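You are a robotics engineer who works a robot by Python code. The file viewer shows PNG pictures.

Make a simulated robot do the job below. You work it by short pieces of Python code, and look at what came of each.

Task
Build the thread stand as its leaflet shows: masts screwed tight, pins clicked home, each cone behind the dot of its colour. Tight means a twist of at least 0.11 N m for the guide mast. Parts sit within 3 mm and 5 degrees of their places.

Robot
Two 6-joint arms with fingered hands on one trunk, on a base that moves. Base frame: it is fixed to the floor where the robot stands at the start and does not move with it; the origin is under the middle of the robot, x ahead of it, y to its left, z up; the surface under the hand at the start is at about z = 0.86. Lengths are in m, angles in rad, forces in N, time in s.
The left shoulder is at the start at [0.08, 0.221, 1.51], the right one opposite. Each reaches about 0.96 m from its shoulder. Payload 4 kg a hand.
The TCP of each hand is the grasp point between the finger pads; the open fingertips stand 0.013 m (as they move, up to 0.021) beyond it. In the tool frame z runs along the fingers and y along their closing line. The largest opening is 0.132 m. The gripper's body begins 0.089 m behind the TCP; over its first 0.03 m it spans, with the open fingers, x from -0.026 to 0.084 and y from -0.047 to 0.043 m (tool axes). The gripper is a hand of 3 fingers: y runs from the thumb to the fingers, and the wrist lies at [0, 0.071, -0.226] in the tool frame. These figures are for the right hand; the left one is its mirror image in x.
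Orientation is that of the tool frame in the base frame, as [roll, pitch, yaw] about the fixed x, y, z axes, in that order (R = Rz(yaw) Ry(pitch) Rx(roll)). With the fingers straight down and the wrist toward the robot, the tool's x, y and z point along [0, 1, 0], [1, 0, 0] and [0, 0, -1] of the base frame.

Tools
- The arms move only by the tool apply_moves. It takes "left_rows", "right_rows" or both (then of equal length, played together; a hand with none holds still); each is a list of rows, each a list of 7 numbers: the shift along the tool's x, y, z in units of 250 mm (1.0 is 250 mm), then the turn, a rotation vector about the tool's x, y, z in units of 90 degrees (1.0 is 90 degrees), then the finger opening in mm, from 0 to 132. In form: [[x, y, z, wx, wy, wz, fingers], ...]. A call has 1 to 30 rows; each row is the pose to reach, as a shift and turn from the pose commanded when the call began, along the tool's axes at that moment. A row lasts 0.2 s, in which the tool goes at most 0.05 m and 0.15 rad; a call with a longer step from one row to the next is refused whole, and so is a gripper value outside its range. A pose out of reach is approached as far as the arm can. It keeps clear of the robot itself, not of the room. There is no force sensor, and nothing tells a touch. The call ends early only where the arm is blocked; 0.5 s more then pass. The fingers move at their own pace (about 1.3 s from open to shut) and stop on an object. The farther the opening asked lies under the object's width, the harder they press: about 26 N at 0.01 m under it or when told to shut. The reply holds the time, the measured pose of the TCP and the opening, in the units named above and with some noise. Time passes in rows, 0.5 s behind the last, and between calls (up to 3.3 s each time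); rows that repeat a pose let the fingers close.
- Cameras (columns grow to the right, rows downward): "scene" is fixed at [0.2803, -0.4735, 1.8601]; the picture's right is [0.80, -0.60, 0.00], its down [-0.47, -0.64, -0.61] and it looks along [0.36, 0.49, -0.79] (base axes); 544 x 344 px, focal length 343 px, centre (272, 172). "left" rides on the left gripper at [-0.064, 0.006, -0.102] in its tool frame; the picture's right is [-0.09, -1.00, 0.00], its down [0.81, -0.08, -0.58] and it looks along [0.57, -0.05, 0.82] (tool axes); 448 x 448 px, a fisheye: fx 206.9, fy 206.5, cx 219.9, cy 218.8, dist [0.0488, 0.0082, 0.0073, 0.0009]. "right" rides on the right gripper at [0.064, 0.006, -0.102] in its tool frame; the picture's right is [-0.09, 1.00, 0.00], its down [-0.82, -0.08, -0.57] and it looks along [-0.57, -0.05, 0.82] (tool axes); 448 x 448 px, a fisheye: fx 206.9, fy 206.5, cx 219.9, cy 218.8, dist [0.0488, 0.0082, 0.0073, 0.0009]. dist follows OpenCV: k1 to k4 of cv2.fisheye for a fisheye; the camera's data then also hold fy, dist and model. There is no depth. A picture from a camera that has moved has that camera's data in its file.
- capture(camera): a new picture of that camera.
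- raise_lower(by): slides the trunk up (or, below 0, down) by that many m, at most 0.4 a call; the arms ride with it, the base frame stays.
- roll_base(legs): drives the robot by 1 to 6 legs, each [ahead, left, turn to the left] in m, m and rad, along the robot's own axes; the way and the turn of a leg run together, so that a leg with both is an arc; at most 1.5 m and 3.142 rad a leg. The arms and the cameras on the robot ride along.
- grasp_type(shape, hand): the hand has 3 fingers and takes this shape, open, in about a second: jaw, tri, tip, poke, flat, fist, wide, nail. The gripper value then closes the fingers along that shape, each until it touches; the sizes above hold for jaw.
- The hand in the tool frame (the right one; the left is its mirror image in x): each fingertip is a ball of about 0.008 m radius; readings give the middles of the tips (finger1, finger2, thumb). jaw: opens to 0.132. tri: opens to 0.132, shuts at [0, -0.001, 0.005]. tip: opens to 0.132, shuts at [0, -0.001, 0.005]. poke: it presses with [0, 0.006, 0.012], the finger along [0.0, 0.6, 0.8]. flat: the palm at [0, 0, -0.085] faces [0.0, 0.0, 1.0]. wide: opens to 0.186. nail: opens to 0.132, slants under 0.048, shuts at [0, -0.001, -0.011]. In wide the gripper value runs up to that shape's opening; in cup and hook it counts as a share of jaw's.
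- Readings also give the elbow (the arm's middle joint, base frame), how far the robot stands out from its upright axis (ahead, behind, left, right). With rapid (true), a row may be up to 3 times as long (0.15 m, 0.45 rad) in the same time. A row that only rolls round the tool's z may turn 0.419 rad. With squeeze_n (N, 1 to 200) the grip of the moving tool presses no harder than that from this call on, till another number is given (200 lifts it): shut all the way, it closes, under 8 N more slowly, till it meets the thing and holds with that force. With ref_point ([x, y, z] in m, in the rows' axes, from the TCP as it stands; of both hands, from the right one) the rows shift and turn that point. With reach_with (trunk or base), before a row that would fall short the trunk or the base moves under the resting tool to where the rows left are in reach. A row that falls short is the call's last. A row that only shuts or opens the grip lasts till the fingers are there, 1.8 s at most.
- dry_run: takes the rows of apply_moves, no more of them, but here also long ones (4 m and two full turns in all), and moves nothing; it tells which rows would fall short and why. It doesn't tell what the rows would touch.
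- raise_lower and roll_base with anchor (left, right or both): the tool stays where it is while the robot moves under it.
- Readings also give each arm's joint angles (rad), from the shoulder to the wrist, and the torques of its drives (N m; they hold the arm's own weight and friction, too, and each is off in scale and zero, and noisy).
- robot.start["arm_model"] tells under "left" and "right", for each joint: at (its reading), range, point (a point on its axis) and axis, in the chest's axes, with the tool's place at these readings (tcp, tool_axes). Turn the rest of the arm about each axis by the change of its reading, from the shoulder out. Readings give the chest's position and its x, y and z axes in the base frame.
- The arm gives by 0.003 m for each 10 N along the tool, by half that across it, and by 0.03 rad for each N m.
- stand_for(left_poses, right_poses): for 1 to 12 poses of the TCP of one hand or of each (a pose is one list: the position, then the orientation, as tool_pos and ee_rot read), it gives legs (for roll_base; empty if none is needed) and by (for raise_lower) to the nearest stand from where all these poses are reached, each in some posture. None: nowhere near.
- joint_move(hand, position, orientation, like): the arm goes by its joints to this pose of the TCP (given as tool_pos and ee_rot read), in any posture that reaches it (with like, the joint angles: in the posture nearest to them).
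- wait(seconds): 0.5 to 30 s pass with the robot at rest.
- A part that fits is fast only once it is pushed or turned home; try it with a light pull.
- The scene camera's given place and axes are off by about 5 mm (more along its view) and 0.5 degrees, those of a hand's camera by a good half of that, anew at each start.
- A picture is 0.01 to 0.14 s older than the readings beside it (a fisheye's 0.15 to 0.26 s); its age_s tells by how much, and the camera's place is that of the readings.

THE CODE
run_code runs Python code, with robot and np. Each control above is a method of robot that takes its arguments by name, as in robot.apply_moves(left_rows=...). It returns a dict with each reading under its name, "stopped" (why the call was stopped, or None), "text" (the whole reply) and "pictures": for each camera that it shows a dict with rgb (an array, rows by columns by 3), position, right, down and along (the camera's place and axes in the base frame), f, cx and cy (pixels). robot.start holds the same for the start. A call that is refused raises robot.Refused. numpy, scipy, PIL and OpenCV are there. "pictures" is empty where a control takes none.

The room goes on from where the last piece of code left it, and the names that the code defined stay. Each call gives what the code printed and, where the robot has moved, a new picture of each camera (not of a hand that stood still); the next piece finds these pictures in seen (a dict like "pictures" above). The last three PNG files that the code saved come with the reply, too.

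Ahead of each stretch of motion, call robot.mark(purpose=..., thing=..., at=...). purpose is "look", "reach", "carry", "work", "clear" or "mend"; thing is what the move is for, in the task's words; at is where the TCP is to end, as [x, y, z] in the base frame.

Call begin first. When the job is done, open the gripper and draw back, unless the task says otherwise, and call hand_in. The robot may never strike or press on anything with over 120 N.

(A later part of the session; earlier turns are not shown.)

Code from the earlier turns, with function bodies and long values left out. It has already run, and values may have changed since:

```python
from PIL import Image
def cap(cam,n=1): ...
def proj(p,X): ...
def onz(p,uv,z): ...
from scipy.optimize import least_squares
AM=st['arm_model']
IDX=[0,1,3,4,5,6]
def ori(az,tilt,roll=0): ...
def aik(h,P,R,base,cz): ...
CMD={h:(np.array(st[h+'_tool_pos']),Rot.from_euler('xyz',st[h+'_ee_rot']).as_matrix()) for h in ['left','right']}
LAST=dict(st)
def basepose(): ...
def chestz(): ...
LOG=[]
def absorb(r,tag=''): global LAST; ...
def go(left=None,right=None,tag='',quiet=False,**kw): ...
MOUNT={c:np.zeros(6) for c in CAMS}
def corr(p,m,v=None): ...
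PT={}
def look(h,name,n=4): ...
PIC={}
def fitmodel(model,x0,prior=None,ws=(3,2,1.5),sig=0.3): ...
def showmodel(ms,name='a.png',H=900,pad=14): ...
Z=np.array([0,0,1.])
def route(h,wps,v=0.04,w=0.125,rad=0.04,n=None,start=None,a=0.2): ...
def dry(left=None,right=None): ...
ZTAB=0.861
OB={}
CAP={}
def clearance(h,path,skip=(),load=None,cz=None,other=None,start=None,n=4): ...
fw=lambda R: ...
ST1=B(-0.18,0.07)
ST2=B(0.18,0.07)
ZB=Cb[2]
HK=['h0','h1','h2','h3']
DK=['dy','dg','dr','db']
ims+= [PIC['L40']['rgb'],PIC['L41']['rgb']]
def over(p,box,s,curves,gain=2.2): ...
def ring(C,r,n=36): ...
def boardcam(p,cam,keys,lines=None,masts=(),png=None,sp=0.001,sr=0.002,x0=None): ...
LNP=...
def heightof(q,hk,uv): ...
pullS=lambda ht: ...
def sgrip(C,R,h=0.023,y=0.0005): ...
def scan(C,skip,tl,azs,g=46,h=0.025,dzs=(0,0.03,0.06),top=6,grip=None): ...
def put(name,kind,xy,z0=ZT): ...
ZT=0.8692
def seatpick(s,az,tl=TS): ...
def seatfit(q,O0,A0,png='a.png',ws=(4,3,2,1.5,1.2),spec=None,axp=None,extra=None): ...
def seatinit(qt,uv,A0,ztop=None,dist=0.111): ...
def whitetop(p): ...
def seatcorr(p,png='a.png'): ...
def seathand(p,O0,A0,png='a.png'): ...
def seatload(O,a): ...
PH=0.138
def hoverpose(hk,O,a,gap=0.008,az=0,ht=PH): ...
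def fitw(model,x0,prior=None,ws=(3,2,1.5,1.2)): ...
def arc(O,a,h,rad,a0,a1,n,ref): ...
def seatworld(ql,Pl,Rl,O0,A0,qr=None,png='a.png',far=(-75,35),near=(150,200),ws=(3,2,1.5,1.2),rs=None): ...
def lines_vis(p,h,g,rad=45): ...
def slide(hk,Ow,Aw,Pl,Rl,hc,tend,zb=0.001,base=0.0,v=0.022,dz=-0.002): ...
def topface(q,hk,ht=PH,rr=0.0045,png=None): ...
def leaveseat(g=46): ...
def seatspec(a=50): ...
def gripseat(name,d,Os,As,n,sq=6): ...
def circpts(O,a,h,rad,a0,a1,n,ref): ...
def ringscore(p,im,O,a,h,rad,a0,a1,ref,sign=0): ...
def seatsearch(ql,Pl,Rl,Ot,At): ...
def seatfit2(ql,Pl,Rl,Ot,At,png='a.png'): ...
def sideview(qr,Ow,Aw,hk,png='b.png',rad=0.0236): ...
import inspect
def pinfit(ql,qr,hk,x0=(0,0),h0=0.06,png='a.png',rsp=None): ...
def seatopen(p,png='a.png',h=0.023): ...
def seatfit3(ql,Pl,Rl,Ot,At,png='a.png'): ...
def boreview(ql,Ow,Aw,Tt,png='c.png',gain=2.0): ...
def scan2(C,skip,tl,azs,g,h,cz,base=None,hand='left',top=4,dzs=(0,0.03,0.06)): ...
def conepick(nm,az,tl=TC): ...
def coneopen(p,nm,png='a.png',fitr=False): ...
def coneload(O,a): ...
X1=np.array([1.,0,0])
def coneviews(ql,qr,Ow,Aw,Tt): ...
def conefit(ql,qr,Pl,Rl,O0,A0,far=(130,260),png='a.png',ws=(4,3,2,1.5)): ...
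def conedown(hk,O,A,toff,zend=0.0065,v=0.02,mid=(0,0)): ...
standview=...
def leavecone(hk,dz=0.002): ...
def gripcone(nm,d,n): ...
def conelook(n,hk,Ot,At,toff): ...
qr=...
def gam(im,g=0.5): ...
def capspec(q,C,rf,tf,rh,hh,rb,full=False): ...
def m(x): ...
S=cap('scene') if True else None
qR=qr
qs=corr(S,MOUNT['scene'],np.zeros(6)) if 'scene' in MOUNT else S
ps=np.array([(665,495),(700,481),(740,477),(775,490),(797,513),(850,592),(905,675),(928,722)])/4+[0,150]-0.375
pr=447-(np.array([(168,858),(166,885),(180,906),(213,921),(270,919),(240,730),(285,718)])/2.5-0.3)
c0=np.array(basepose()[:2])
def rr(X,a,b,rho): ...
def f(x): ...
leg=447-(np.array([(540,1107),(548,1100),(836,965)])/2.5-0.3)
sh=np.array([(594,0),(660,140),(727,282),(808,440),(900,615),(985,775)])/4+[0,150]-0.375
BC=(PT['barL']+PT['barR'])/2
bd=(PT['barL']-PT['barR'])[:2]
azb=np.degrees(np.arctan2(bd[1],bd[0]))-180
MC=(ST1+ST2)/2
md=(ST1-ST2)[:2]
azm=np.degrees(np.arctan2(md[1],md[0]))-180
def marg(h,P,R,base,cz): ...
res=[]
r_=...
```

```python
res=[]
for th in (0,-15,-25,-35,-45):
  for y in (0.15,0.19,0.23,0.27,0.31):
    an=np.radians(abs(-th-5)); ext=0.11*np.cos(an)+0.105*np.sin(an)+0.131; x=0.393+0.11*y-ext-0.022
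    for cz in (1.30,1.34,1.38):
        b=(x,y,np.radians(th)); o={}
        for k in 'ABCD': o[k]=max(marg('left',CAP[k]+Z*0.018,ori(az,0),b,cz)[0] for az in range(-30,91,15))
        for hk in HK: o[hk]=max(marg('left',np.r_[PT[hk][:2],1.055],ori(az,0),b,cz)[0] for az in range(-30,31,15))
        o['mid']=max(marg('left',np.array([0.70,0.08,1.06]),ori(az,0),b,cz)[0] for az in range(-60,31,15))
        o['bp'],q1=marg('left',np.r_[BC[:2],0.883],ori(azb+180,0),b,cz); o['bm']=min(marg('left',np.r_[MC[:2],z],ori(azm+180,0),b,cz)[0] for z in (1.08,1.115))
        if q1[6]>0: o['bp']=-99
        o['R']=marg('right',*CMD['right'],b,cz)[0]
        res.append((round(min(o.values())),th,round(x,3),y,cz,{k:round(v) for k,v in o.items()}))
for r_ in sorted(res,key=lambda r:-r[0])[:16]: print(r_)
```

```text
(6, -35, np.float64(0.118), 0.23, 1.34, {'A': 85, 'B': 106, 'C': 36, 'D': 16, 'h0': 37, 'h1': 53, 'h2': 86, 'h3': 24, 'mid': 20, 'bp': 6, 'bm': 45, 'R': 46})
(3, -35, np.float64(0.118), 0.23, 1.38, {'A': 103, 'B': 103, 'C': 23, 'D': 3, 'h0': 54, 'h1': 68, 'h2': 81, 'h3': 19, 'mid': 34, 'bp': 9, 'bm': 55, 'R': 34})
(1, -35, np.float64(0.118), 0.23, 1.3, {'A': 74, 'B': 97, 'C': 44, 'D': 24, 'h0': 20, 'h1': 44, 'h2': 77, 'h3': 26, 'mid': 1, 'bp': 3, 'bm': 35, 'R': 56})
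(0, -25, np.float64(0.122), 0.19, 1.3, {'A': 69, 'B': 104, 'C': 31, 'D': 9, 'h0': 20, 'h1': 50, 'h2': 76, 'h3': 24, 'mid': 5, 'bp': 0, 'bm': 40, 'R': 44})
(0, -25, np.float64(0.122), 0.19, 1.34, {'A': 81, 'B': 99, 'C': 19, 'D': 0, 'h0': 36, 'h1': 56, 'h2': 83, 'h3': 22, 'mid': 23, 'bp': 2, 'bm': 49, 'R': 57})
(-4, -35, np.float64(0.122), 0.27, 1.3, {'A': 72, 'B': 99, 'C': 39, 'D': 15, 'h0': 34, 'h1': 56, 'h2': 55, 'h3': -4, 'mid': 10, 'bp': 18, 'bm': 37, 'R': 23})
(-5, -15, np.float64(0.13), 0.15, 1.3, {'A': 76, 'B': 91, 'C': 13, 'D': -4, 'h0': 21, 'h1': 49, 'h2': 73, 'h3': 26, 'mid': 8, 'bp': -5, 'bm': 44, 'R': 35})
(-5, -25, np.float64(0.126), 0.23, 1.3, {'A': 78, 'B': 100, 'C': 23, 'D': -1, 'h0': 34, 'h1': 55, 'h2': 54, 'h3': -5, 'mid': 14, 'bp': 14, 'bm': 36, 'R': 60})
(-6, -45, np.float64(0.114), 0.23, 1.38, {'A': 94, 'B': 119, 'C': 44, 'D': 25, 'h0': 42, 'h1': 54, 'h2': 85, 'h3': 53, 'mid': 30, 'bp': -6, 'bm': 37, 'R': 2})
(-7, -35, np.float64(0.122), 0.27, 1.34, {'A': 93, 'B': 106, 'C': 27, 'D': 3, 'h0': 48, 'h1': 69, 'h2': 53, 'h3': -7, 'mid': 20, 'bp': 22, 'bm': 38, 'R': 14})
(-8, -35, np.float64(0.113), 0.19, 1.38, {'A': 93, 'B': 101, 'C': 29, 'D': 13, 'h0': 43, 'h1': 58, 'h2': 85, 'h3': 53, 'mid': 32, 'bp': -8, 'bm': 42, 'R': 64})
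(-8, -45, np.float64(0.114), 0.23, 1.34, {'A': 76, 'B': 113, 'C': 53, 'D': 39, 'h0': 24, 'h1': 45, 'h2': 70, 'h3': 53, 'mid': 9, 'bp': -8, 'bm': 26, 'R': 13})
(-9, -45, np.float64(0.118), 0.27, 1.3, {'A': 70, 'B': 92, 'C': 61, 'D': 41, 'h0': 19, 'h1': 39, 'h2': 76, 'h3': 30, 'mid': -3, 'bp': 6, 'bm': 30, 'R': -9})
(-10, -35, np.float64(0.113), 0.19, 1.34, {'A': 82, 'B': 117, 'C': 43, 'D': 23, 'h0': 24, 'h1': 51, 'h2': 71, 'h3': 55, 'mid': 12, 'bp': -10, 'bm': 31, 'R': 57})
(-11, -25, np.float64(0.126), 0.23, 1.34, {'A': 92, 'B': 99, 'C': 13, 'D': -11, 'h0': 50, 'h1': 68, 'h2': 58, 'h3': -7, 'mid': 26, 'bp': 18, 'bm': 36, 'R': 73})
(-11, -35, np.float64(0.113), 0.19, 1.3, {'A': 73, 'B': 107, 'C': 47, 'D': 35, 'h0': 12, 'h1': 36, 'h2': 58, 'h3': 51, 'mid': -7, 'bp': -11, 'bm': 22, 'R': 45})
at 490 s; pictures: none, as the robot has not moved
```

```python
put('cone0','cone',PT['h0'],ZB+0.005)
for k in 'ABCD': OB['cap'+k]=[(CAP[k][0],CAP[k][1],0.0187,ZT,ZT+0.003),(CAP[k][0],CAP[k][1],0.0106,ZT,ZT+0.016)]
b0=basepose(); cz=chestz()
for tl in (0,6,10):
    print('tl',tl)
    for k in 'AB': print('  ',k,scan2(CAP[k],('cap'+k,'table'),tl,range(-30,91,10),38,0.0125,cz,top=12))
    for hk in ('h0','h1','h2'): print('  ',hk,[(az,round(marg('left',np.r_[PT[hk][:2],1.075],ori(az,tl),b0,cz)[0])) for az in (-30,-15,0,15,25)])
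    print('   mid',[(az,round(marg('left',np.array([0.62,0.05,1.07]),ori(az,tl),b0,cz)[0])) for az in (-30,-15,0,15,25,40)])
```

```text
tl 0
   A 50:board 110 q7=2.8 m=214 | 40:board 103 q7=2.7 m=209 | 30:board 97 q7=2.5 m=203 | 80:bar 96 q7=-2.9 m=215 | 20:board 92 q7=2.3 m=195 | 10:board 89 q7=2.2 m=185 | -10:board 87 q7=1.9 m=164 | 0:board 87 q7=2.0 m=175 | 90:mast1 85 q7=-2.7 m=212
   B 70:bar 13 q7=2.8 m=41 | 60:rack 11 q7=2.6 m=37 | 50:rack 6 q7=2.4 m=30 | 40:rack 1 q7=2.2 m=22 | 30:rack -4 q7=2.0 m=13
   h0 [(-30, -7), (-15, 13), (0, 29), (15, 40), (25, 14)]
   h1 [(-30, 23), (-15, 43), (0, 58), (15, 35), (25, 6)]
   h2 [(-30, 52), (-15, 68), (0, 79), (15, 31), (25, -1)]
   mid [(-30, -48), (-15, -26), (0, -8), (15, 7), (25, 14), (40, 9)]
tl 6
   A 40:mast1 100 q7=2.6 m=220 | 50:mast1 99 q7=2.8 m=220 | 30:board 95 q7=2.5 m=216 | 20:board 90 q7=2.3 m=211 | 10:board 88 q7=2.2 m=204 | -10:board 87 q7=1.9 m=185 | 0:board 86 q7=2.0 m=195 | 80:mast1 75 q7=-2.9 m=209 | 90:mast1 62 q7=-2.7 m=201
   B 70:bar 11 q7=2.8 m=47 | 60:rack 11 q7=2.6 m=47 | 50:rack 6 q7=2.4 m=44 | 40:rack 1 q7=2.2 m=39 | 30:rack -4 q7=2.0 m=32 | 20:rack -8 q7=1.8 m=23 | 10:rack -8 q7=1.6 m=13
   h0 [(-30, 0), (-15, 19), (0, 33), (15, 44), (25, 25)]
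   h1 [(-30, 29), (-15, 48), (0, 62), (15, 43), (25, 15)]
   h2 [(-30, 65), (-15, 83), (0, 84), (15, 37), (25, 4)]
   mid [(-30, -40), (-15, -19), (0, -2), (15, 11), (25, 18), (40, 22)]
tl 10
   A 30:board 93 q7=2.5 m=224 | 40:mast1 93 q7=2.6 m=225 | 50:mast1 91 q7=2.8 m=223 | -20:board 90 q7=1.7 m=187 | 20:board 89 q7=2.3 m=221 | -10:board 87 q7=1.8 m=198 | 10:board 87 q7=2.1 m=216 | 0:board 86 q7=2.0 m=208 | 90:mast1 46 q7=-2.8 m=193
   B 60:rack 11 q7=2.6 m=52 | 70:bar 11 q7=2.8 m=50 | 50:rack 6 q7=2.4 m=52 | 40:rack 1 q7=2.2 m=49 | 30:rack -3 q7=2.0 m=44 | 20:rack -8 q7=1.8 m=37 | 10:rack -8 q7=1.6 m=27 | 0:rack -8 q7=1.4 m=16
   h0 [(-30, 6), (-15, 24), (0, 38), (15, 47), (25, 32)]
   h1 [(-30, 34), (-15, 52), (0, 66), (15, 49), (25, 20)]
   h2 [(-30, 68), (-15, 86), (0, 88), (15, 40), (25, 8)]
   mid [(-30, -34), (-15, -13), (0, 3), (15, 16), (25, 22), (40, 27)]
at 490 s; pictures: none, as the robot has not moved
```

```python
HG=0.0125
def cappick(k,az,tl,off=(2.0,2.2,-1.5)): R_=ori(az,tl); return sgrip(CAP[k],R_,HG,y=-0.001)-np.array(off)/1000,R_
lv,lv2=leavecone('h0',0.001); PA,RA=cappick('A',20,5)
wps=[(np.array([0.578,-0.093,1.055]),ori(2,26),54),(np.array([0.58,0.01,1.045]),ori(14,20),46),(np.array([0.655,0.10,0.98]),ori(20,9),38),(PA+Z*0.05,RA,38),(PA+Z*0.022,RA,38)]
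r2=lv2+route('left',wps,start=lv2[-1],v=0.036,rad=0.02)+[(PA+Z*0.014,RA,38),(PA+Z*0.012,RA,38)]
print(len(r2)); c=clearance('left',r2,skip=('cone0',),n=7,start=lv[-1]); ok=len(r2)<=30 and dry(left=r2)
def capfit(q,O0,A0,free=False,png='a.png',ws=(4,3,2,1.5),flange=(130,230),qr=None,zfix=None,ref=None,rsp=None):
    def pose(x):
        a=np.r_[x[3:5],1.] if free else A0; a=a/np.linalg.norm(a); c=x[:3].copy()
        if zfix is not None: c[2]=zfix+0.008
        return c-a*0.008,a
    def m(x):
        O,a=pose(x); rf=q['position']-O if ref is None else ref
        sp=arc(O,a,0.016,0.0066,0,330,12,rf)+arc(O,a,0.016,0.0106,-55,55,8,rf)+arc(O,a,0.0,0.0187,-50,50,12,rf)
        if flange: sp+=arc(O,a,0.016,0.0106,150,210,5,rf)
        o=[(q,O,a,sp)]
        if qr is not None: o.append((qr,O,a,rsp))
        return o
    x0=np.r_[O0+A0*0.008,A0[:2]/A0[2]]; x,sd,e=fitmodel(m,x0,prior=lambda x:np.r_[(x[3:]-x0[3:])/0.2,(x[2]-x0[2])/0.01],ws=ws); O,a=pose(x)
    if png: showmodel([(dict(mm[0],rgb=gam(mm[0]['rgb'])),*mm[1:]) for mm in m(x)],png,H=560,pad=14)
    print('cap bottom',O.round(4),'axis',a.round(3),'sd',(sd*1000).round(2),round(e,2)); return O,a
def capopen(p,k,dz):
    P,R=p['tcp']; q=corr(p,MOUNT['left'],np.zeros(6)); O,a=capfit(q,CAP[k],Z)
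    d=O+Z*HG-(P+R@np.array([0,-0.001,0.0045])); print('shift needed',(d*1000).round(1),'z by tray',round((ZT+HG-(P+R@np.array([0,0,0.0045]))[2])*1000,1)); return d,O
if c>0.003 and ok:
    robot.mark(purpose='clear',thing='yellow cone on its seat',at=[0.578,-0.093,1.055]); go(left=lv,tag='yellow set',quiet=True)
    robot.mark(purpose='reach',thing='first cap',at=[float(v) for v in PA]); go(left=r2,tag='to capA')
    p=look('left','L118',6); d,Oc=capopen(p,'A',0.012)
    Rp=look('right','R118',4); qr,Pr,Rr=boardcam(Rp,'right',DK,LNP); standview(qr,cones=HK)
```

```text
17
left gaps mm [('cone1', 2, 0), ('capA', 12, 16), ('p2', 14, 0), ('table', 17, 16), ('p3', 18, 4), ('mast1', 31, 9), ('seat0', 53, 0)]
left rows 17 bad 0 max step [0.0331 0.0749]
['every row is in reach']
at 490 s; pictures: scene
```

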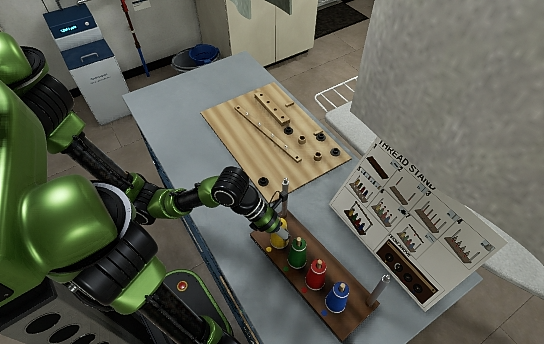

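```python
P0,R0c=CMD['left']; P1=P0-Z*0.001
lv=[(P1,R0c,0),(P1,R0c,45)]; lv2=[(P1+Z*0.006,R0c,46),(P1+Z*0.028-fw(R0c)*0.002,R0c,46)]
wps[0]=(wps[0][0],wps[0][1],46)
r2=lv2+route('left',wps,start=lv2[-1],v=0.036,rad=0.02)+[(PA+Z*0.014,RA,38),(PA+Z*0.012,RA,38)]
c=clearance('left',r2,skip=('cone0',),n=7,start=lv[-1]); ok=dry(left=r2)
if c>0.003 and ok:
    robot.mark(purpose='clear',thing='yellow cone on its seat',at=[0.578,-0.093,1.055]); go(left=lv,tag='yellow set',quiet=True)
    robot.mark(purpose='reach',thing='first cap',at=[float(v) for v in PA]); go(left=r2,tag='to capA')
    p=look('left','L118',6); d,Oc=capopen(p,'A',0.012)
    Rp=look('right','R118',4); qr,Pr,Rr=boardcam(Rp,'right',DK,LNP); standview(qr,cones=HK)
```

```text
left gaps mm [('cone1', 4, 0), ('capA', 12, 16), ('p3', 15, 1), ('table', 17, 16), ('p2', 17, 0), ('mast1', 31, 9), ('seat0', 52, 0)]
left rows 17 bad 0 max step [0.0331 0.0749]
['every row is in reach']
left meas [0.6878 0.1231 0.8984] err mm [ 1.9  3.1 -1.3] rot err mrad [ 0.7  2.7 -0.3] grip 0.0396 q [-0.3   0.28  0.    1.81  0.49 -1.56  2.32] tq [-1.2, 18.53, -1.19, 6.61, 0.0, 0.4, -0.29]
t 495.2 chest [0.1304, 0.0982, 1.3398]
L118 tcp [0.6878 0.121  0.8979] off cmd mm [ 1.9  1.  -1.8] mrad [0.  3.7 1.2] | reading-cam [-0.   2.1  0.5]
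cap bottom [0.6889 0.1213 0.8733] axis [0. 0. 1.] sd [  0.16   0.13   0.45 200.   200.  ] 0.11
shift needed [ 0.4  1.1 -7.6] z by tray -11.7
R118 tcp [ 0.471 -0.501  0.954] off cmd mm [ 1. -1.  3.] mrad [-6.4 -2.1  4. ] | reading-cam [-0.1 -1.4 -0.3]
d [ 0.4 -1.1 -0.7 -0.6  0.6  0.4] err 0.08 tcp-cmd [ 0.  -1.8  2.5] mrad [-5.5 -1.8  4.3]
at 495 s; pictures: scene, left, a.png, b.png
```

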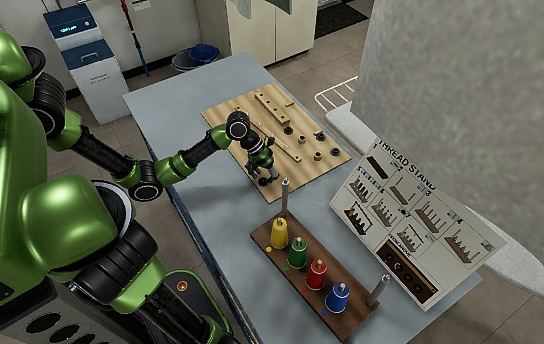

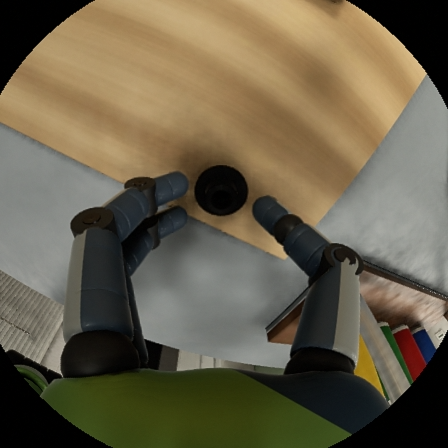

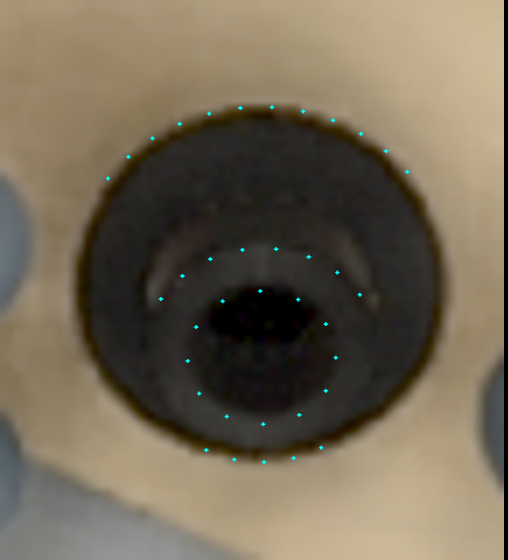

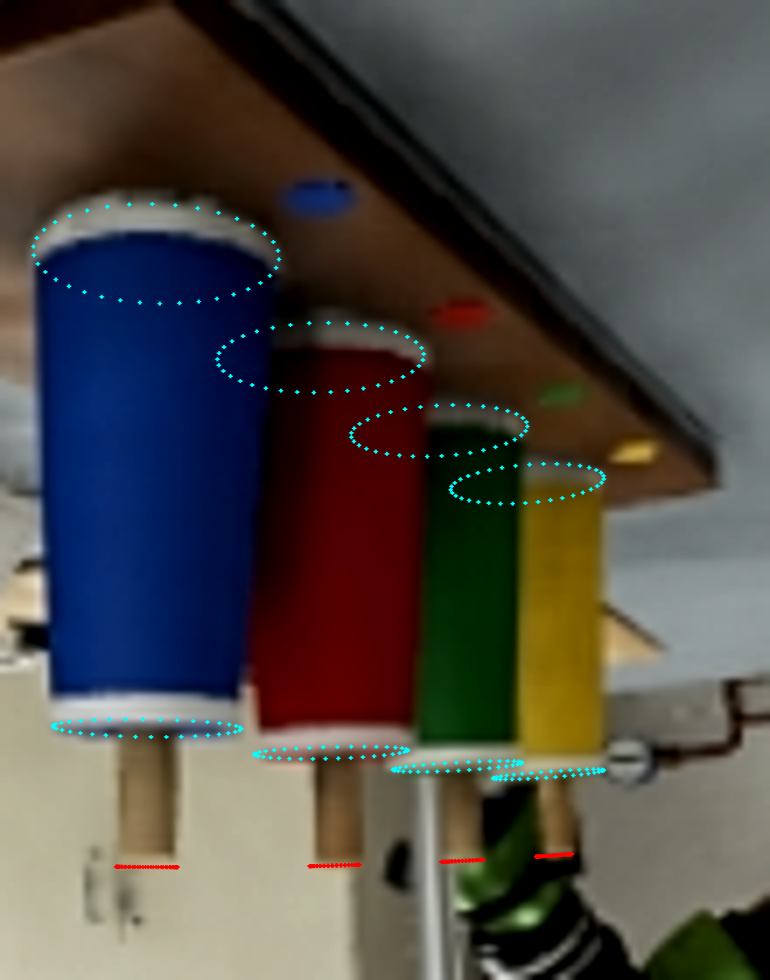

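```python
def capfit(q,O0,A0,free=False,png='a.png',ws=(4,3,2,1.5),fl=((-80,80,14),(100,260,14)),hub=True,qr=None,zs=0.01,rsp=None,RF=0.0187):
    g=dict(q,rgb=np.clip((gam(q['rgb']).astype(float)-20)*3.5,0,255).astype(np.uint8))
    def pose(x):
        a=np.r_[x[3:5],1.] if free else A0; a=a/np.linalg.norm(a); return x[:3]-a*0.008,a
    def m(x):
        O,a=pose(x); rf=q['position']-O; sp=[]
        for a0,a1,n in fl: sp+=arc(O,a,0.0 if abs(a0+a1)<180 else 0.003,RF,a0,a1,n,rf)
        o=[(q,O,a,sp)]
        if hub: o.append((g,O,a,arc(O,a,0.016,0.0065,0,330,12,rf)+arc(O,a,0.016,0.0105,-55,55,8,rf)))
        if qr is not None: o.append((qr,O,a,rsp))
        return o
    x0=np.r_[O0+A0*0.008,A0[:2]/A0[2]]; x,sd,e=fitmodel(m,x0,prior=lambda x:np.r_[(x[3:]-x0[3:])/0.2,(x[2]-x0[2])/zs],ws=ws); O,a=pose(x)
    if png: showmodel(m(x),png,H=460,pad=14)
    print('cap bottom',O.round(4),'axis',a.round(3),'sd',(sd*1000).round(2),round(e,2)); return O,a
d,Oc=capopen(p,'A',0.012)
```

```text
cap bottom [0.6885 0.1211 0.871 ] axis [0. 0. 1.] sd [  0.12   0.07   0.3  200.   200.  ] 0.17
shift needed [ -0.    0.8 -10. ] z by tray -11.7
at 495 s; pictures: a.png
```

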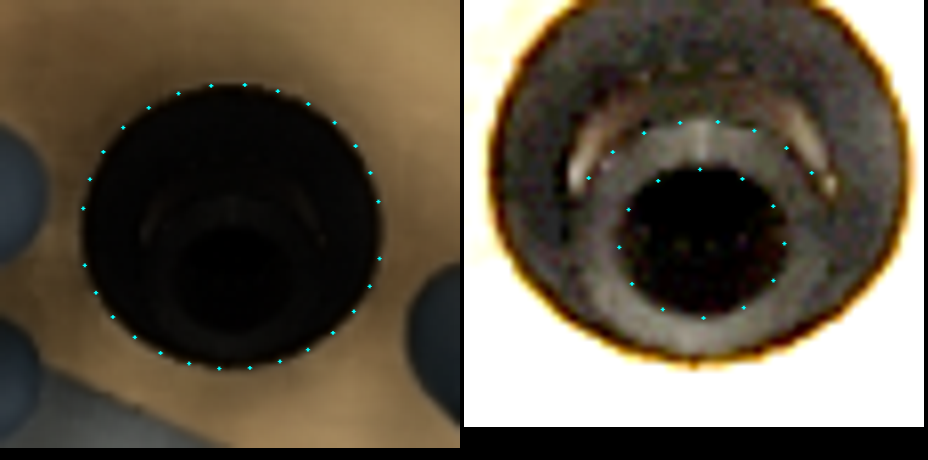

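```python
P0,R0c=CMD['left']; P1=P0+[0,0.0006,-0.0113]
go(left=[(P1+Z*0.004,R0c,34),(P1,R0c,30),(P1,R0c,30),(P1,R0c,0)],tag='grip capA',squeeze_n=6); print(LAST['left_fingertips'])
p=look('left','L119',6); Pl,Rl=p['tcp']; ql=corr(p,MOUNT['left'],np.zeros(6))
FL=((-50,45,12),(150,205,6))
O,A=capfit(ql,np.r_[Oc[:2],ZT],Z,free=True,fl=FL,RF=0.019)
def inhand(O,a,Pl,Rl):
    at=Rl.T@a; ot=Rl.T@(O-Pl); print('in hand',(ot*1000).round(1),np.degrees([np.arctan2(-at[0],-at[2]),np.arcsin(at[1])]).round(1),'tips above bottom',round((np.array([0,0,0.0045])-ot)@at*1000,1)); return ot,at
Ot,At=inhand(O,A,Pl,Rl)
```

```text
left meas [0.6866 0.1248 0.8871] err mm [ 0.7  4.2 -1.3] rot err mrad [ 0.7  2.7 -0.3] grip 0.0142 q [-0.3   0.26  0.    1.79  0.49 -1.53  2.31] tq [-1.27, 18.02, -0.84, 6.41, -0.02, 0.2, -0.22]
t 497.3 chest [0.1304, 0.0981, 1.3397]
[[-0.0129, 0.0156, 0.0055], [0.0117, 0.0149, 0.0047], [-0.0002, -0.0162, 0.004]]
L119 tcp [0.687  0.1228 0.8871] off cmd mm [ 1.1  2.2 -1.3] mrad [0.8 4.  1.2] | reading-cam [-0.4  2.   0. ]
cap bottom [0.6869 0.1241 0.8703] axis [-0.002  0.015  1.   ] sd [ 0.14  0.12  0.36  5.92 10.43] 0.13
in hand [ 1.1  1.3 16.8] [5. 1.] tips above bottom 12.3
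at 497 s; pictures: scene, left, a.png
```

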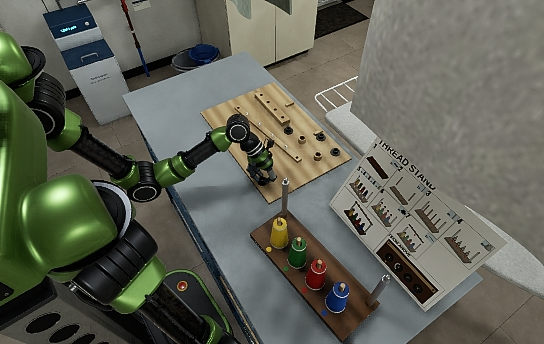

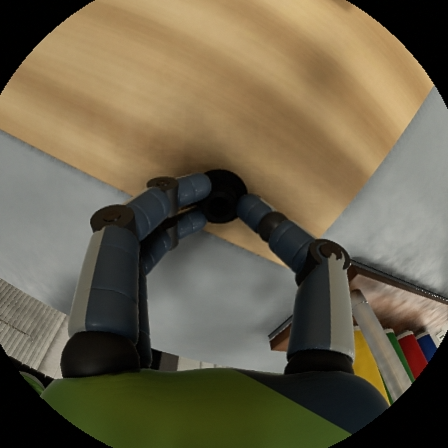

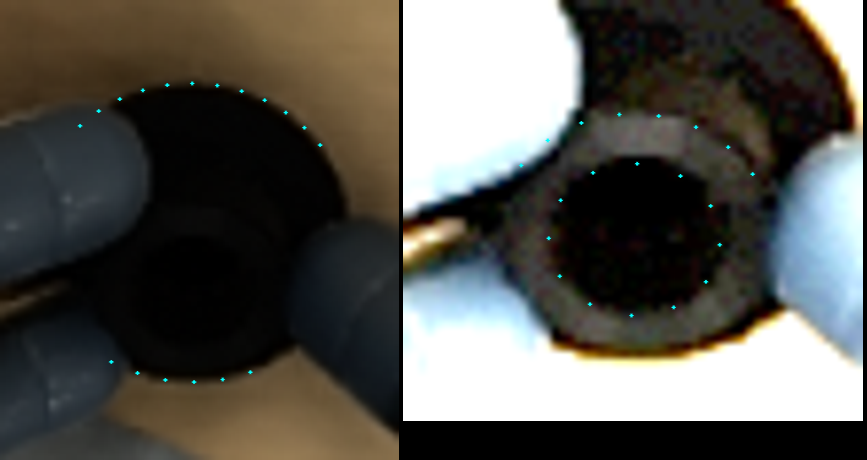

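```python
FL=((-75,25,12),(160,200,5))
def capload(O,a):
    e1=np.cross(a,[0,1,0]); e1/=np.linalg.norm(e1); e2=np.cross(a,e1)
    return (np.array([np.r_[O+a*0.002+rr_*(np.cos(t)*e1+np.sin(t)*e2),0.002] for t in np.linspace(0,6.28,16) for rr_ in (0.017,0.009)]+[np.r_[O+a*0.002,0.002]]),14)
TOFF={'h0':np.array([-0.0012,0.0011]),'h1':np.array([-0.0005,0.0018]),'h2':np.array([-0.0015,-0.0003]),'h3':np.array([0.0003,0.0003])}
Ph,Rh=hoverpose('h0',Ot,At,0.008,az=12); Ph=Ph+np.r_[TOFF['h0'],0]+[0,-0.0005,0]; print(Ph)
P0,R0c=CMD['left']; OB.pop('capA')
wps=[(P0+[0,0,0.03],R0c,0),(np.array([0.65,0.09,0.98]),ori(20,8),0),(np.array([0.59,0.01,1.045]),ori(18,8),0),(Ph+[0,0.03,0.014],Rh,0),(Ph+Z*0.004,Rh,0)]
path=route('left',wps,v=0.03,rad=0.02)+[(Ph+Z*0.001,Rh,0),(Ph,Rh,0)]
print(len(path)); c=clearance('left',path,load=capload(Ot,At),n=6,skip=('table',)); ok=dry(left=path)
def caplook(n,hk,Ot,At,keys=()):
    Lp=look('left','L'+n,8); Rp=look('right','R'+n,6)
    ql,Pl,Rl=boardcam(Lp,'left',list(keys),lines_vis(Lp,'left',14)); qr,Pr,Rr=boardcam(Rp,'right',DK,LNP)
    O,A=capfit(ql,Pl+Rl@Ot,Rl@At,free=True,fl=FL,RF=0.019,ws=(2.5,2,1.5),zs=0.002); inhand(O,A,Pl,Rl); T=PT[hk]+Z*PH; print('bottom - nominal pin top',((O-T)*1000).round(1))
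    sideview(qr,O,A,hk,rad=0.019); u=proj(ql,O)[0].round().astype(int)
    Image.fromarray(over(dict(ql,rgb=gam(ql['rgb'],0.7)),(u[0]-45,u[1]-60,u[0]+45,u[1]+40),8,[(ring(T+np.r_[TOFF[hk],0],0.006),(255,0,0)),(ring(PT[hk]+Z*0.110,0.019),(255,255,0)),(circpts(O,A,0,0.019,0,350,36,X1),(0,255,255))],1.0)).save('c.png')
    return O,A,ql,qr,Pl,Rl
if ok and c>0.004:
    robot.mark(purpose='carry',thing='first cap',at=[float(v) for v in Ph]); go(left=path,tag='capA to h0')
    O,A,ql,qr,Pl,Rl=caplook('120','h0',Ot,At)
```

```text
[ 0.5821 -0.1016  1.0465]
16
left gaps mm [('p3', 9, 15), ('mast1', 28, 7), ('cone0', 37, 15), ('p2', 48, 15), ('cone1', 56, 15), ('board', 101, 0)]
left rows 16 bad 0 max step [0.0287 0.0406]
['every row is in reach']
left meas [ 0.5852 -0.0996  1.0459] err mm [ 3.1  2.  -0.6] rot err mrad [3.2 2.5 6.9] grip 0.0 q [-0.8   0.57  0.    1.83  0.28 -1.76  2.71] tq [-1.6, 24.02, -0.96, 5.73, -0.13, 0.51, -0.31]
t 500.7 chest [0.1306, 0.0971, 1.3402]
L120 tcp [ 0.5855 -0.1006  1.0461] off cmd mm [ 3.3  1.  -0.4] mrad [3.7 3.8 7.1] | reading-cam [-0.3  1.  -0.2]
R120 tcp [ 0.471 -0.501  0.954] off cmd mm [ 1. -1.  3.] mrad [-6.6 -2.1  3.9] | reading-cam [-0.1 -1.3 -0.3]
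d [-2.   1.5 -0.  -1.6 -1.9 -0.2] err 0.13 tcp-cmd [1.3 2.6 0.4] mrad [5.  5.8 6.3]
d [ 0.5 -1.  -0.9 -0.3  0.6  0.3] err 0.08 tcp-cmd [-0.  -1.9  2.6] mrad [-6.1 -1.7  4.3]
cap bottom [ 0.5852 -0.0947  1.0338] axis [-0.013 -0.097  0.995] sd [ 0.26  0.16  0.62  8.77 15.25] 0.17
in hand [-1.6  3.4 13.4] [ 2.8 -4. ] tips above bottom 9.0
bottom - nominal pin top [-0.7  4.6 13.1]
at 501 s; pictures: scene, left, a.png, b.png, c.png
```

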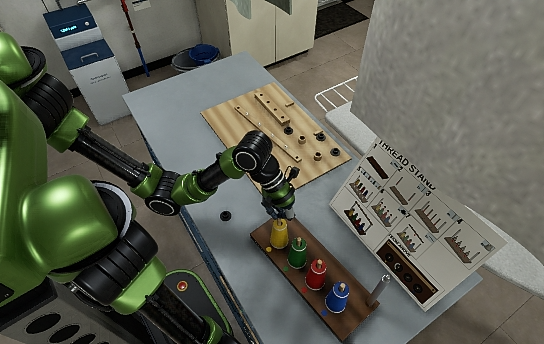

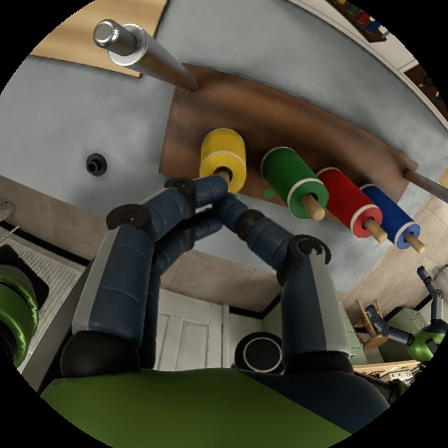

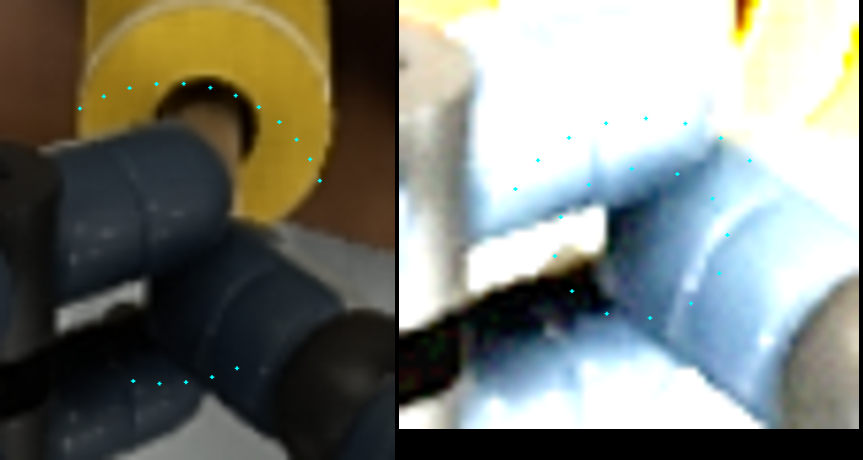

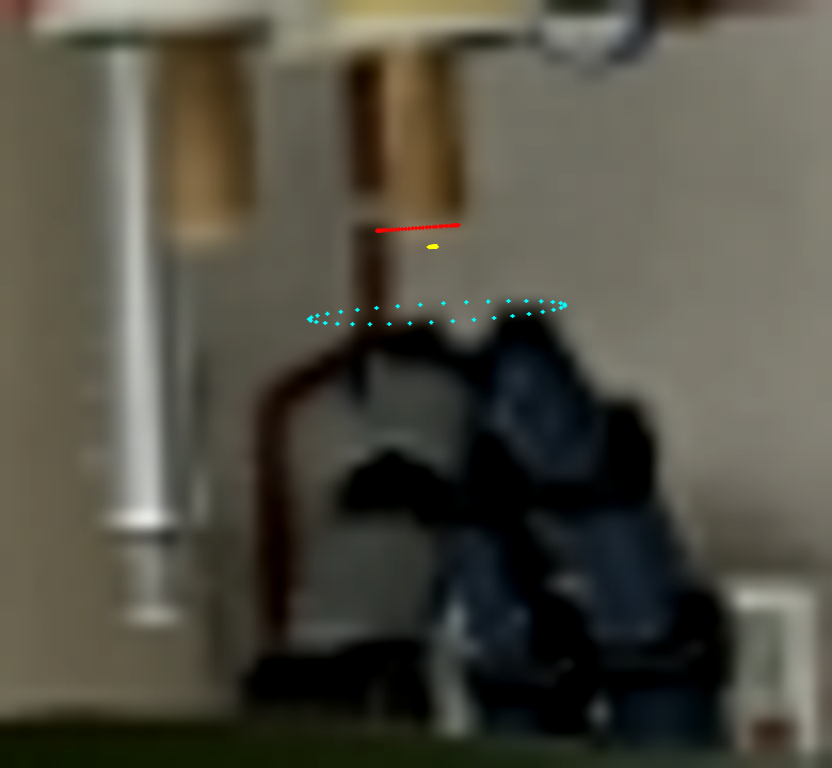

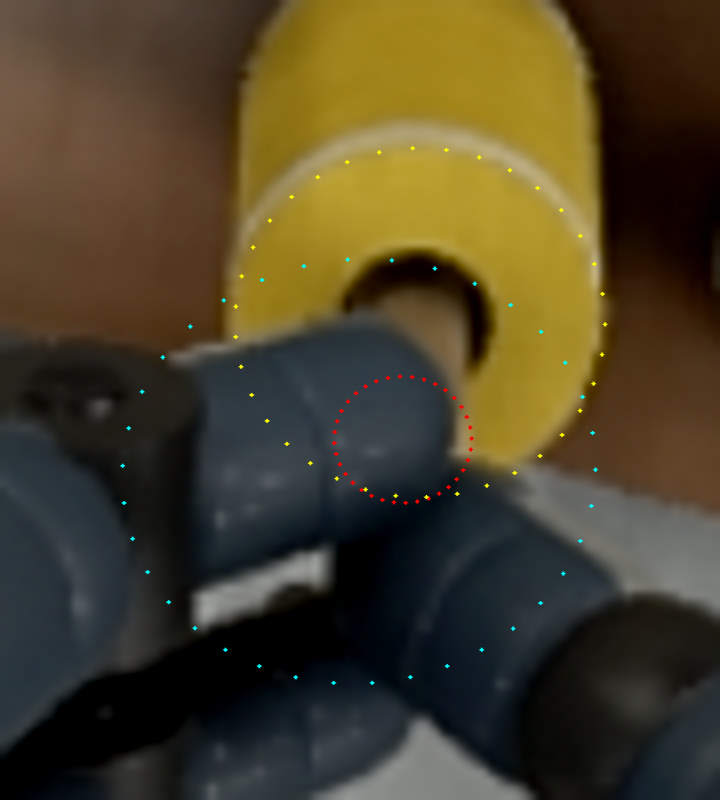

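```python
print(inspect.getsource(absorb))
X=onz(ql,[96.5,163],ZTAB+0.003); print(X)
Oa,_=capfit(ql,np.r_[X[0][:2],ZTAB],Z,RF=0.019,zs=0.0005)
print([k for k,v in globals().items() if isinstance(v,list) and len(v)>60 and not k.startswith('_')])
```

```text
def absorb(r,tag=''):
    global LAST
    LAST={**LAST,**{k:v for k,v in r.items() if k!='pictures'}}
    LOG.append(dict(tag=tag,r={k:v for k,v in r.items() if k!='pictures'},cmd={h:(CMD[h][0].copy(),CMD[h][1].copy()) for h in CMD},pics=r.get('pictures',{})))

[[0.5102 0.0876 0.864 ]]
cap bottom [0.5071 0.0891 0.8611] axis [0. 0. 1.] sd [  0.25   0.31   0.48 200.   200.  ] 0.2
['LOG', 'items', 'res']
at 501 s; pictures: a.png
```

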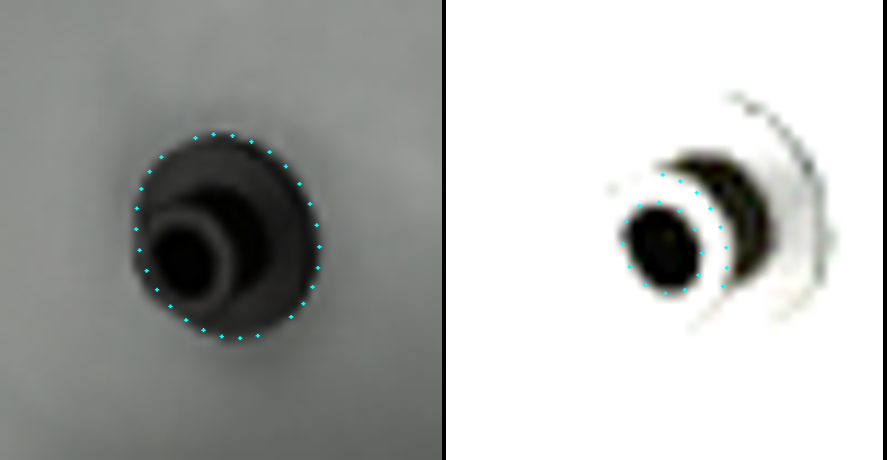

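```python
for i,e in enumerate(LOG):
    r_=e['r']
    s=''
    for h in ('left','right'):
        if h+'_fingertips' in r_ and r_.get(h+'_grip_width',1)<0.03:
            s+=f" {h[0]} {r_.get(h+'_shape')} w={r_[h+'_grip_width']*1000:.1f} "+str((np.array(r_[h+'_fingertips'])*1000).round(1).tolist())
    if s: print(i,r_.get('clock'),e['tag'],s)
print(LOG[-2]['r']['text'][:600])
```

```text
aw w=8.4 [[-12.4, 8.7, 4.6], [11.8, 9.8, 4.6], [-0.3, -13.1, 3.6]]
13 84.0 m1 stroke  l jaw w=9.3 [[-12.1, 9.8, 5.3], [11.8, 10.9, 4.8], [0.0, -12.6, 3.0]]
14 95.0 m1 stroke  l jaw w=10.2 [[-11.3, 9.9, 4.2], [11.7, 9.9, 5.0], [-0.1, -13.7, 2.8]]
15 101.3 m1 stroke  l jaw w=8.6 [[-12.0, 11.3, 4.7], [12.4, 9.8, 3.7], [-0.6, -11.9, 2.7]]
16 107.2 m1 stroke  l jaw w=7.7 [[-12.7, 14.5, 6.5], [12.6, -2.1, 1.6], [0.2, -10.2, 1.3]]
17 112.0 m1 tight  l jaw w=8.2 [[-12.3, 14.7, 5.0], [11.8, 1.3, 2.6], [-0.1, -10.3, 1.5]]
20 125.5 grip mast2  r jaw w=8.8 [[11.4, 14.3, 5.5], [-12.4, 12.1, 4.5], [0.9, -9.9, 2.2]]
21 127.6 trunk  r jaw w=9.4 [[11.4, 14.3, 5.5], [-12.4, 12.1, 4.5], [0.9, -9.9, 2.2]]
22 133.2 carry mast2  r jaw w=9.4 [[11.4, 12.2, 4.0], [-12.2, 11.0, 4.8], [0.9, -9.9, 2.2]]
23 134.9 mast2 down  r jaw w=9.6 [[11.4, 12.2, 4.0], [-11.9, 9.6, 4.0], [0.9, -9.9, 2.2]]
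24 136.0 mast2 up  r jaw w=9.5 [[11.4, 12.2, 4.0], [-11.9, 9.6, 4.0], [0.7, -11.1, 3.1]]
25 137.1 mast2 align  r jaw w=9.1 [[11.4, 12.2, 4.0], [-11.9, 9.6, 4.0], [0.7, -11.1, 3.1]]
26 138.4 mast2 down  r jaw w=9.1 [[11.4, 12.2, 4.0], [-11.9, 9.6, 4.0], [0.7, -11.1, 3.1]]
27 142.1 m2 stroke1  r jaw w=9.0 [[11.4, 12.2, 4.0], [-11.9, 9.6, 4.0], [-0.4, -9.9, 2.8]]
28 152.3 m2 stroke  r jaw w=10.5 [[11.5, 11.5, 4.2], [-11.7, 9.3, 3.5], [-0.6, -12.3, 2.1]]
29 163.0 m2 stroke  r jaw w=10.5 [[11.5, 11.5, 4.2], [-12.0, 9.9, 3.5], [0.2, -11.5, 3.5]]
30 173.8 m2 stroke  r jaw w=8.3 [[12.2, 13.1, 5.0], [-12.2, 6.7, 3.9], [-0.1, -11.4, 2.8]]
31 184.5 m2 stroke  r jaw w=9.6 [[12.3, 12.0, 5.2], [-12.0, 10.0, 4.2], [0.0, -11.4, 3.3]]
32 194.5 m2 stroke  r jaw w=10.5 [[12.3, 12.0, 5.2], [-12.3, 11.4, 3.1], [-0.4, -12.3, 3.4]]
33 205.1 m2 stroke  r jaw w=9.6 [[12.4, 13.0, 3.9], [-12.3, 10.0, 4.2], [0.5, -11.3, 2.6]]
34 215.9 m2 stroke  r jaw w=9.5 [[11.6, 11.9, 4.1], [-12.0, 10.8, 3.9], [0.5, -11.3, 2.6]]
35 221.8 m2 stroke  r jaw w=8.6 [[12.5, 0.0, 0.2], [-12.8, 14.3, 5.9], [0.5, -10.1, 1.9]]
36 226.8 m2 tight  r jaw w=8.6 [[11.7, 5.3, 2.3], [-11.7, 13.0, 5.9], [0.4, -10.7, 2.1]]
37 227.8 m2 press  r jaw w=9.3 [[11.7, 5.3, 2.3], [-11.7, 13.7, 6.3], [0.4, -10.7, 2.1]]
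38 233.8 m2 tight  r jaw w=6.3 [[12.2, -0.2, 1.8], [-11.9, 14.1, 6.4], [-0.1, -9.6, 3.1]]
41 245.9 grip p0  l jaw w=7.4 [[-12.0, 12.6, 5.5], [12.5, 10.5, 3.8], [0.0, -10.0, 2.6]]
42 247.3 lift p0  l jaw w=7.5 [[-12.0, 12.6, 5.5], [11.8, 8.6, 3.7], [-0.1, -9.2, 2.9]]
43 253.8 carry p0  l jaw w=6.4 [[-12.1, 11.3, 5.3], [11.8, 8.6, 3.7], [0.3, -10.0, 2.5]]
44 255.8 align p0  l jaw w=5.9 [[-11.9, 10.7, 5.4], [12.7, 9.5, 4.6], [-0.2, -11.7, 4.5]]
45 256.7 p0 to mouth  l jaw w=5.9 [[-11.9, 10.7, 5.4], [12.7, 9.5, 4.6], [-0.2, -11.7, 4.5]]
46 258.2 p0 in mouth  l jaw w=5.5 [[-11.9, 10.7, 5.4], [12.0, 9.4, 3.9], [-0.1, -11.1, 4.1]]
47 259.2 p0 recentre  l jaw w=6.8 [[-12.3, 10.7, 4.4], [12.0, 9.4, 3.9], [-0.1, -11.1, 4.1]]
48 260.0 p0 hover  l jaw w=6.8 [[-12.3, 10.7, 4.4], [11.8, 10.1, 3.9], [-0.1, -11.1, 4.1]]
49 261.1 p0 enter  l jaw w=6.9 [[-12.3, 10.7, 4.4], [11.8, 10.1, 3.9], [-0.1, -11.1, 4.1]]
50 262.5 p0 down  l jaw w=0.4 [[-11.8, 6.5, 4.7], [12.2, 6.2, 5.7], [-0.4, -6.6, 3.6]]
52 267.6 p0 regrip  r jaw w=2.1 [[12.0, 9.8, 5.2], [-12.1, 7.0, 3.6], [-1.1, -8.6, 3.5]]
53 269.3 p0 push  r jaw w=1.7 [[12.0, 8.5, 4.5], [-12.5, 4.9, 4.4], [0.2, -7.2, 3.3]]
54 270.7 p0 push2  r jaw w=0.9 [[12.1, 5.1, 2.9], [-12.5, 4.9, 4.4], [-0.2, -4.9, 2.5]]
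55 271.8 p0 push3  r jaw w=0.3 [[12.1, 5.1, 2.9], [-12.5, 4.9, 4.4], [-0.2, -4.9, 2.5]]
56 272.8 p0 push4  r jaw w=0.2 [[12.1, 5.1, 2.9], [-12.5, 4.9, 4.4], [-0.2, -4.9, 2.5]]
57 274.0 p0 push5  r jaw w=0.2 [[11.8, 4.0, 3.6], [-12.3, 6.0, 4.2], [-0.2, -4.9, 2.5]]
58 276.1 p0 press+pull  r jaw w=0.2 [[12.3, 4.6, 5.2], [-11.5, 5.5, 5.0], [0.0, -3.9, 3.2]]
59 277.2 p0 pull2  r jaw w=0.2 [[11.6, 4.8, 3.7], [-11.5, 5.5, 5.0], [0.0, -3.9, 3.2]]
62 286.4 grip p1  l jaw w=0.0 [[-12.5, 9.4, 6.0], [11.9, 10.0, 5.5], [0.0, -7.3, 3.5]]
63 293.0 carry p1  l jaw w=0.0 [[-12.2, 10.5, 5.4], [11.4, 10.1, 5.4], [0.2, -5.7, 2.9]]
64 294.6 p1 enter  l jaw w=0.0 [[-12.3, 9.0, 4.9], [11.4, 10.1, 5.4], [0.2, -5.7, 2.9]]
65 296.5 p1 press  l jaw w=0.0 [[-11.9, 5.2, 4.7], [12.4, 6.4, 3.6], [0.9, -4.3, 3.5]]
66 297.5 p1 press2  l jaw w=0.0 [[-11.9, 5.2, 4.7], [12.4, 6.4, 3.6], [0.9, -4.3, 3.5]]
67 299.1 p1 pull  l jaw w=0.0 [[-11.8, 5.9, 5.4], [11.7, 7.2, 5.4], [0.5, -2.4, 3.1]]
68 300.7 p1 pull2  l jaw w=0.0 [[-11.8, 5.9, 5.4], [11.7, 7.2, 5.4], [0.1, -2.4, 2.2]]
71 310.0 grip p2  l jaw w=1.4 [[-12.2, 8.8, 4.9], [12.9, 9.1, 5.1], [0.1, -8.9, 4.0]]
72 315.8 carry p2  l jaw w=1.4 [[-12.2, 8.8, 4.9], [12.9, 9.1, 5.1], [-0.7, -7.7, 3.8]]
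73 317.4 p2 enter  l jaw w=1.5 [[-11.8, 7.9, 5.0], [12.9, 9.1, 5.1], [0.4, -7.3, 3.3]]
74 319.1 p2 press  l jaw w=0.6 [[-12.1, 5.2, 2.2], [11.8, 6.2, 3.7], [-0.3, -5.3, 2.0]]
75 320.5 p2 pull  l jaw w=0.0 [[-12.4, 6.6, 4.4], [11.8, 6.2, 3.7], [-0.3, -5.3, 2.0]]
78 330.0 grip p3  l jaw w=1.0 [[-12.3, 7.1, 5.1], [12.5, 6.7, 6.3], [1.0, -9.6, 4.6]]
79 335.3 carry p3  l jaw w=0.6 [[-12.3, 7.1, 5.1], [11.9, 6.7, 4.9], [1.0, -9.6, 4.6]]
80 336.9 p3 enter  l jaw w=0.7 [[-12.3, 7.1, 5.1], [11.9, 6.7, 4.9], [0.3, -10.4, 3.4]]
81 338.6 p3 press  l jaw w=0.0 [[-12.4, 4.3, 4.3], [12.0, 2.2, 4.6], [0.2, -7.6, 2.6]]
82 340.0 p3 pull  l jaw w=0.0 [[-12.4, 4.3, 4.3], [12.2, 4.0, 4.5], [-0.3, -5.5, 2.7]]
85 347.6 grip seatB  l jaw w=25.9 [[-11.9, 20.4, 4.6], [12.5, 20.6, 5.4], [-0.2, -21.1, 4.0]]
86 353.0 carry seatB  l jaw w=23.5 [[-11.3, 17.7, 4.1], [12.1, 17.8, 3.8], [-0.3, -18.3, 3.4]]
87 354.4 level seatB  l jaw w=23.5 [[-11.3, 17.7, 4.1], [12.1, 17.8, 3.8], [-0.7, -20.0, 3.0]]
88 355.0 centre seatB  l jaw w=23.5 [[-11.3, 17.7, 4.1], [12.1, 17.8, 3.8], [-0.7, -20.0, 3.0]]
89 356.4 seatB on  l jaw w=23.5 [[-11.3, 17.7, 4.1], [12.1, 17.8, 3.8], [-0.7, -20.0, 3.0]]
90 358.4 seatB down  l jaw w=23.7 [[-11.3, 17.7, 4.1], [12.1, 17.8, 3.8], [-0.7, -20.0, 3.0]]
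93 368.2 grip second seat  l jaw w=23.9 [[-12.6, 17.6, 4.3], [12.5, 21.4, 4.9], [0.3, -20.8, 3.7]]
94 373.4 carry seatA  l jaw w=24.3 [[-12.6, 17.6, 4.3], [12.1, 20.7, 4.9], [0.1, -19.7, 4.2]]
95 374.3 level seatA  l jaw w=24.3 [[-12.6, 17.6, 4.3], [12.1, 20.7, 4.9], [0.1, -19.7, 4.2]]
96 376.2 seat2 on  l jaw w=24.7 [[-12.6, 17.6, 4.3], [12.1, 20.7, 4.9], [0.1, -19.7, 4.2]]
97 379.0 seat2 down  l jaw w=24.2 [[-12.6, 17.6, 4.3], [12.1, 20.7, 4.9], [0.1, -19.7, 4.2]]
101 389.7 grip seatC  l jaw w=24.6 [[-12.2, 19.6, 5.3], [12.0, 21.1, 4.6], [0.0, -21.2, 4.0]]
102 395.5 seatC to h1  l jaw w=23.9 [[-12.2, 19.6, 5.3], [12.0, 19.9, 4.9], [0.0, -21.2, 4.0]]
103 396.9 seatC near  l jaw w=23.9 [[-12.2, 19.6, 5.3], [12.0, 21.0, 4.7], [0.0, -21.2, 4.0]]
104 399.8 seatC down  l jaw w=24.1 [[-12.2, 19.6, 5.3], [12.0, 21.0, 4.7], [0.0, -21.2, 4.0]]
108 411.2 grip seatD  l jaw w=22.6 [[-12.2, 21.1, 4.3], [11.8, 20.5, 4.2], [0.2, -20.0, 3.7]]
109 417.7 seatD to h0  l jaw w=22.7 [[-12.2, 21.1, 4.3], [11.8, 20.5, 4.2], [0.1, -19.4, 3.9]]
110 419.3 seatD near  l jaw w=22.7 [[-12.2, 21.1, 4.3], [11.8, 20.5, 4.2], [0.1, -19.4, 3.9]]
111 421.2 seatD on  l jaw w=23.1 [[-11.5, 20.1, 5.1], [11.2, 20.1, 5.2], [0.0, -19.7, 4.0]]
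112 423.4 seatD down  l jaw w=22.8 [[-11.5, 21.2, 4.6], [11.2, 20.1, 5.2], [0.0, -19.7, 4.0]]
135 497.3 grip capA  l jaw w=14.2 [[-12.9, 15.6, 5.5], [11.7, 14.9, 4.7], [-0.2, -16.2, 4.0]]
136 500.7 capA to h0  l jaw w=0.0 [[-11.5, 3.9, 5.3], [12.7, 3.6, 5.1], [-0.5, -4.0, 3.6]]
clock: 497.3
left_tool_pos: [0.6866, 0.1248, 0.8871]
left_ee_rot: [3.14, 0.085, -2.793]
left_grip_width: 0.0142
left_shape: jaw
left_fingertips: [[-0.0129, 0.0156, 0.0055], [0.0117, 0.0149, 0.0047], [-0.0002, -0.0162, 0.004]]
left_joint angles: [-0.298, 0.264, 0.0, 1.791, 0.49, -1.534, 2.309]
left_joint torques: [-1.27, 18.02, -0.84, 6.41, -0.02, 0.2, -0.22]
left_elbow: [0.339, 0.28, 0.9883]
right_tool_pos: [0.471, -0.5024, 0.9536]
right_ee_rot: [-3.138, 0.43, -1.913]
right_grip_width: 0.1125
right_shape: jaw
right_fingertips: [[0.0126, 0.0626, 0.0063], [-0.0116, 0.0627, 0.0054], [-0.0003, -0.
at 501 s; pictures: none, as the robot has not moved
```

```python
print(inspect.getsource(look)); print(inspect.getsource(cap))
pa=LOG[135]['pics'].get('left'); print(pa.keys() if pa else None, pa.get('age_s') if pa else None, PIC['L119'].get('age_s'))
ims=[np.array(Image.fromarray(gam(p_['rgb'][155:240,175:275],0.45)).resize((700,595),Image.BICUBIC)) for p_ in (pa,PIC['L119'])]
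Image.fromarray(np.hstack(ims)).save('a.png')
CAP['A']=np.r_[Oa[:2],ZTAB]
for tl in (0,5):
    print(tl,[(az,round(marg('left',CAP['A']+Z*0.02,ori(az,tl),b0,cz)[0]),marg('left',CAP['A']+Z*0.02,ori(az,tl),b0,cz)[1][6].round(1)) for az in range(-90,100,15)])
print(aik('left',CAP['A']+Z*0.02,ori(10,0),b0,cz))
```

```text
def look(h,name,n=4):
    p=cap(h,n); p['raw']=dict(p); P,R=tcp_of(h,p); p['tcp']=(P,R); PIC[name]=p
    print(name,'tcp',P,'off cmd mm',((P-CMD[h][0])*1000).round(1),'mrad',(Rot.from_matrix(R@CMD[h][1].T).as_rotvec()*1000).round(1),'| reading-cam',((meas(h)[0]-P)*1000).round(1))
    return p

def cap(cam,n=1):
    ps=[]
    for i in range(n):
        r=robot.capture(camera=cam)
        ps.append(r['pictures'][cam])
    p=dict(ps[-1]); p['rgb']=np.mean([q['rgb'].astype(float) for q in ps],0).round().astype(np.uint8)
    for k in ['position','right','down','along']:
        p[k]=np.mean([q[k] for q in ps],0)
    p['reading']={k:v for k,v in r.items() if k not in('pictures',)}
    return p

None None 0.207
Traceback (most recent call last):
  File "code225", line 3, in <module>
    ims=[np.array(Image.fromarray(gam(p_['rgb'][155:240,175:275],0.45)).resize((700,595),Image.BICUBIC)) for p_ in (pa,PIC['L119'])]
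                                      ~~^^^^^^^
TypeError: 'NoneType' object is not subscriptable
at 501 s; pictures: none, as the robot has not moved
```

```python
ims=[np.array(Image.fromarray(gam(p_['rgb'][150:245,170:280],0.45)).resize((770,665),Image.BICUBIC)) for p_ in (PIC['L118'],PIC['L119'])]
Image.fromarray(np.hstack(ims)).save('a.png')
CAP['A']=np.r_[Oa[:2],ZTAB]
for tl in (0,5):
    print(tl,[(az,round(marg('left',CAP['A']+Z*0.02,ori(az,tl),b0,cz)[0]),float(marg('left',CAP['A']+Z*0.02,ori(az,tl),b0,cz)[1][6].round(1))) for az in range(-90,100,15)])
print(aik('left',CAP['A']+Z*0.02,ori(10,0),b0,cz))
```

```text
0 [(-90, -111, 1.1), (-75, -86, 1.3), (-60, -57, 1.5), (-45, -28, 1.7), (-30, 3, 1.9), (-15, 33, 2.1), (0, 61, 2.3), (15, 77, 2.5), (30, 51, 2.7), (45, -3, 3.0), (60, 3, -3.0), (75, 56, -2.7), (90, 77, -2.5)]
5 [(-90, -105, 1.0), (-75, -78, 1.3), (-60, -48, 1.5), (-45, -17, 1.7), (-30, 14, 1.8), (-15, 45, 2.0), (0, 74, 2.2), (15, 70, 2.5), (30, 51, 2.7), (45, -5, 3.0), (60, 4, -3.0), (75, 54, -2.7), (90, 74, -2.5)]
(array([-0.5214, -0.0557,  0.    ,  2.1697,  0.5154, -1.613 ,  2.4255]), np.float64(0.3179217296580588), array([0.2242, 0.3151, 0.9628]))
at 501 s; pictures: a.png
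```

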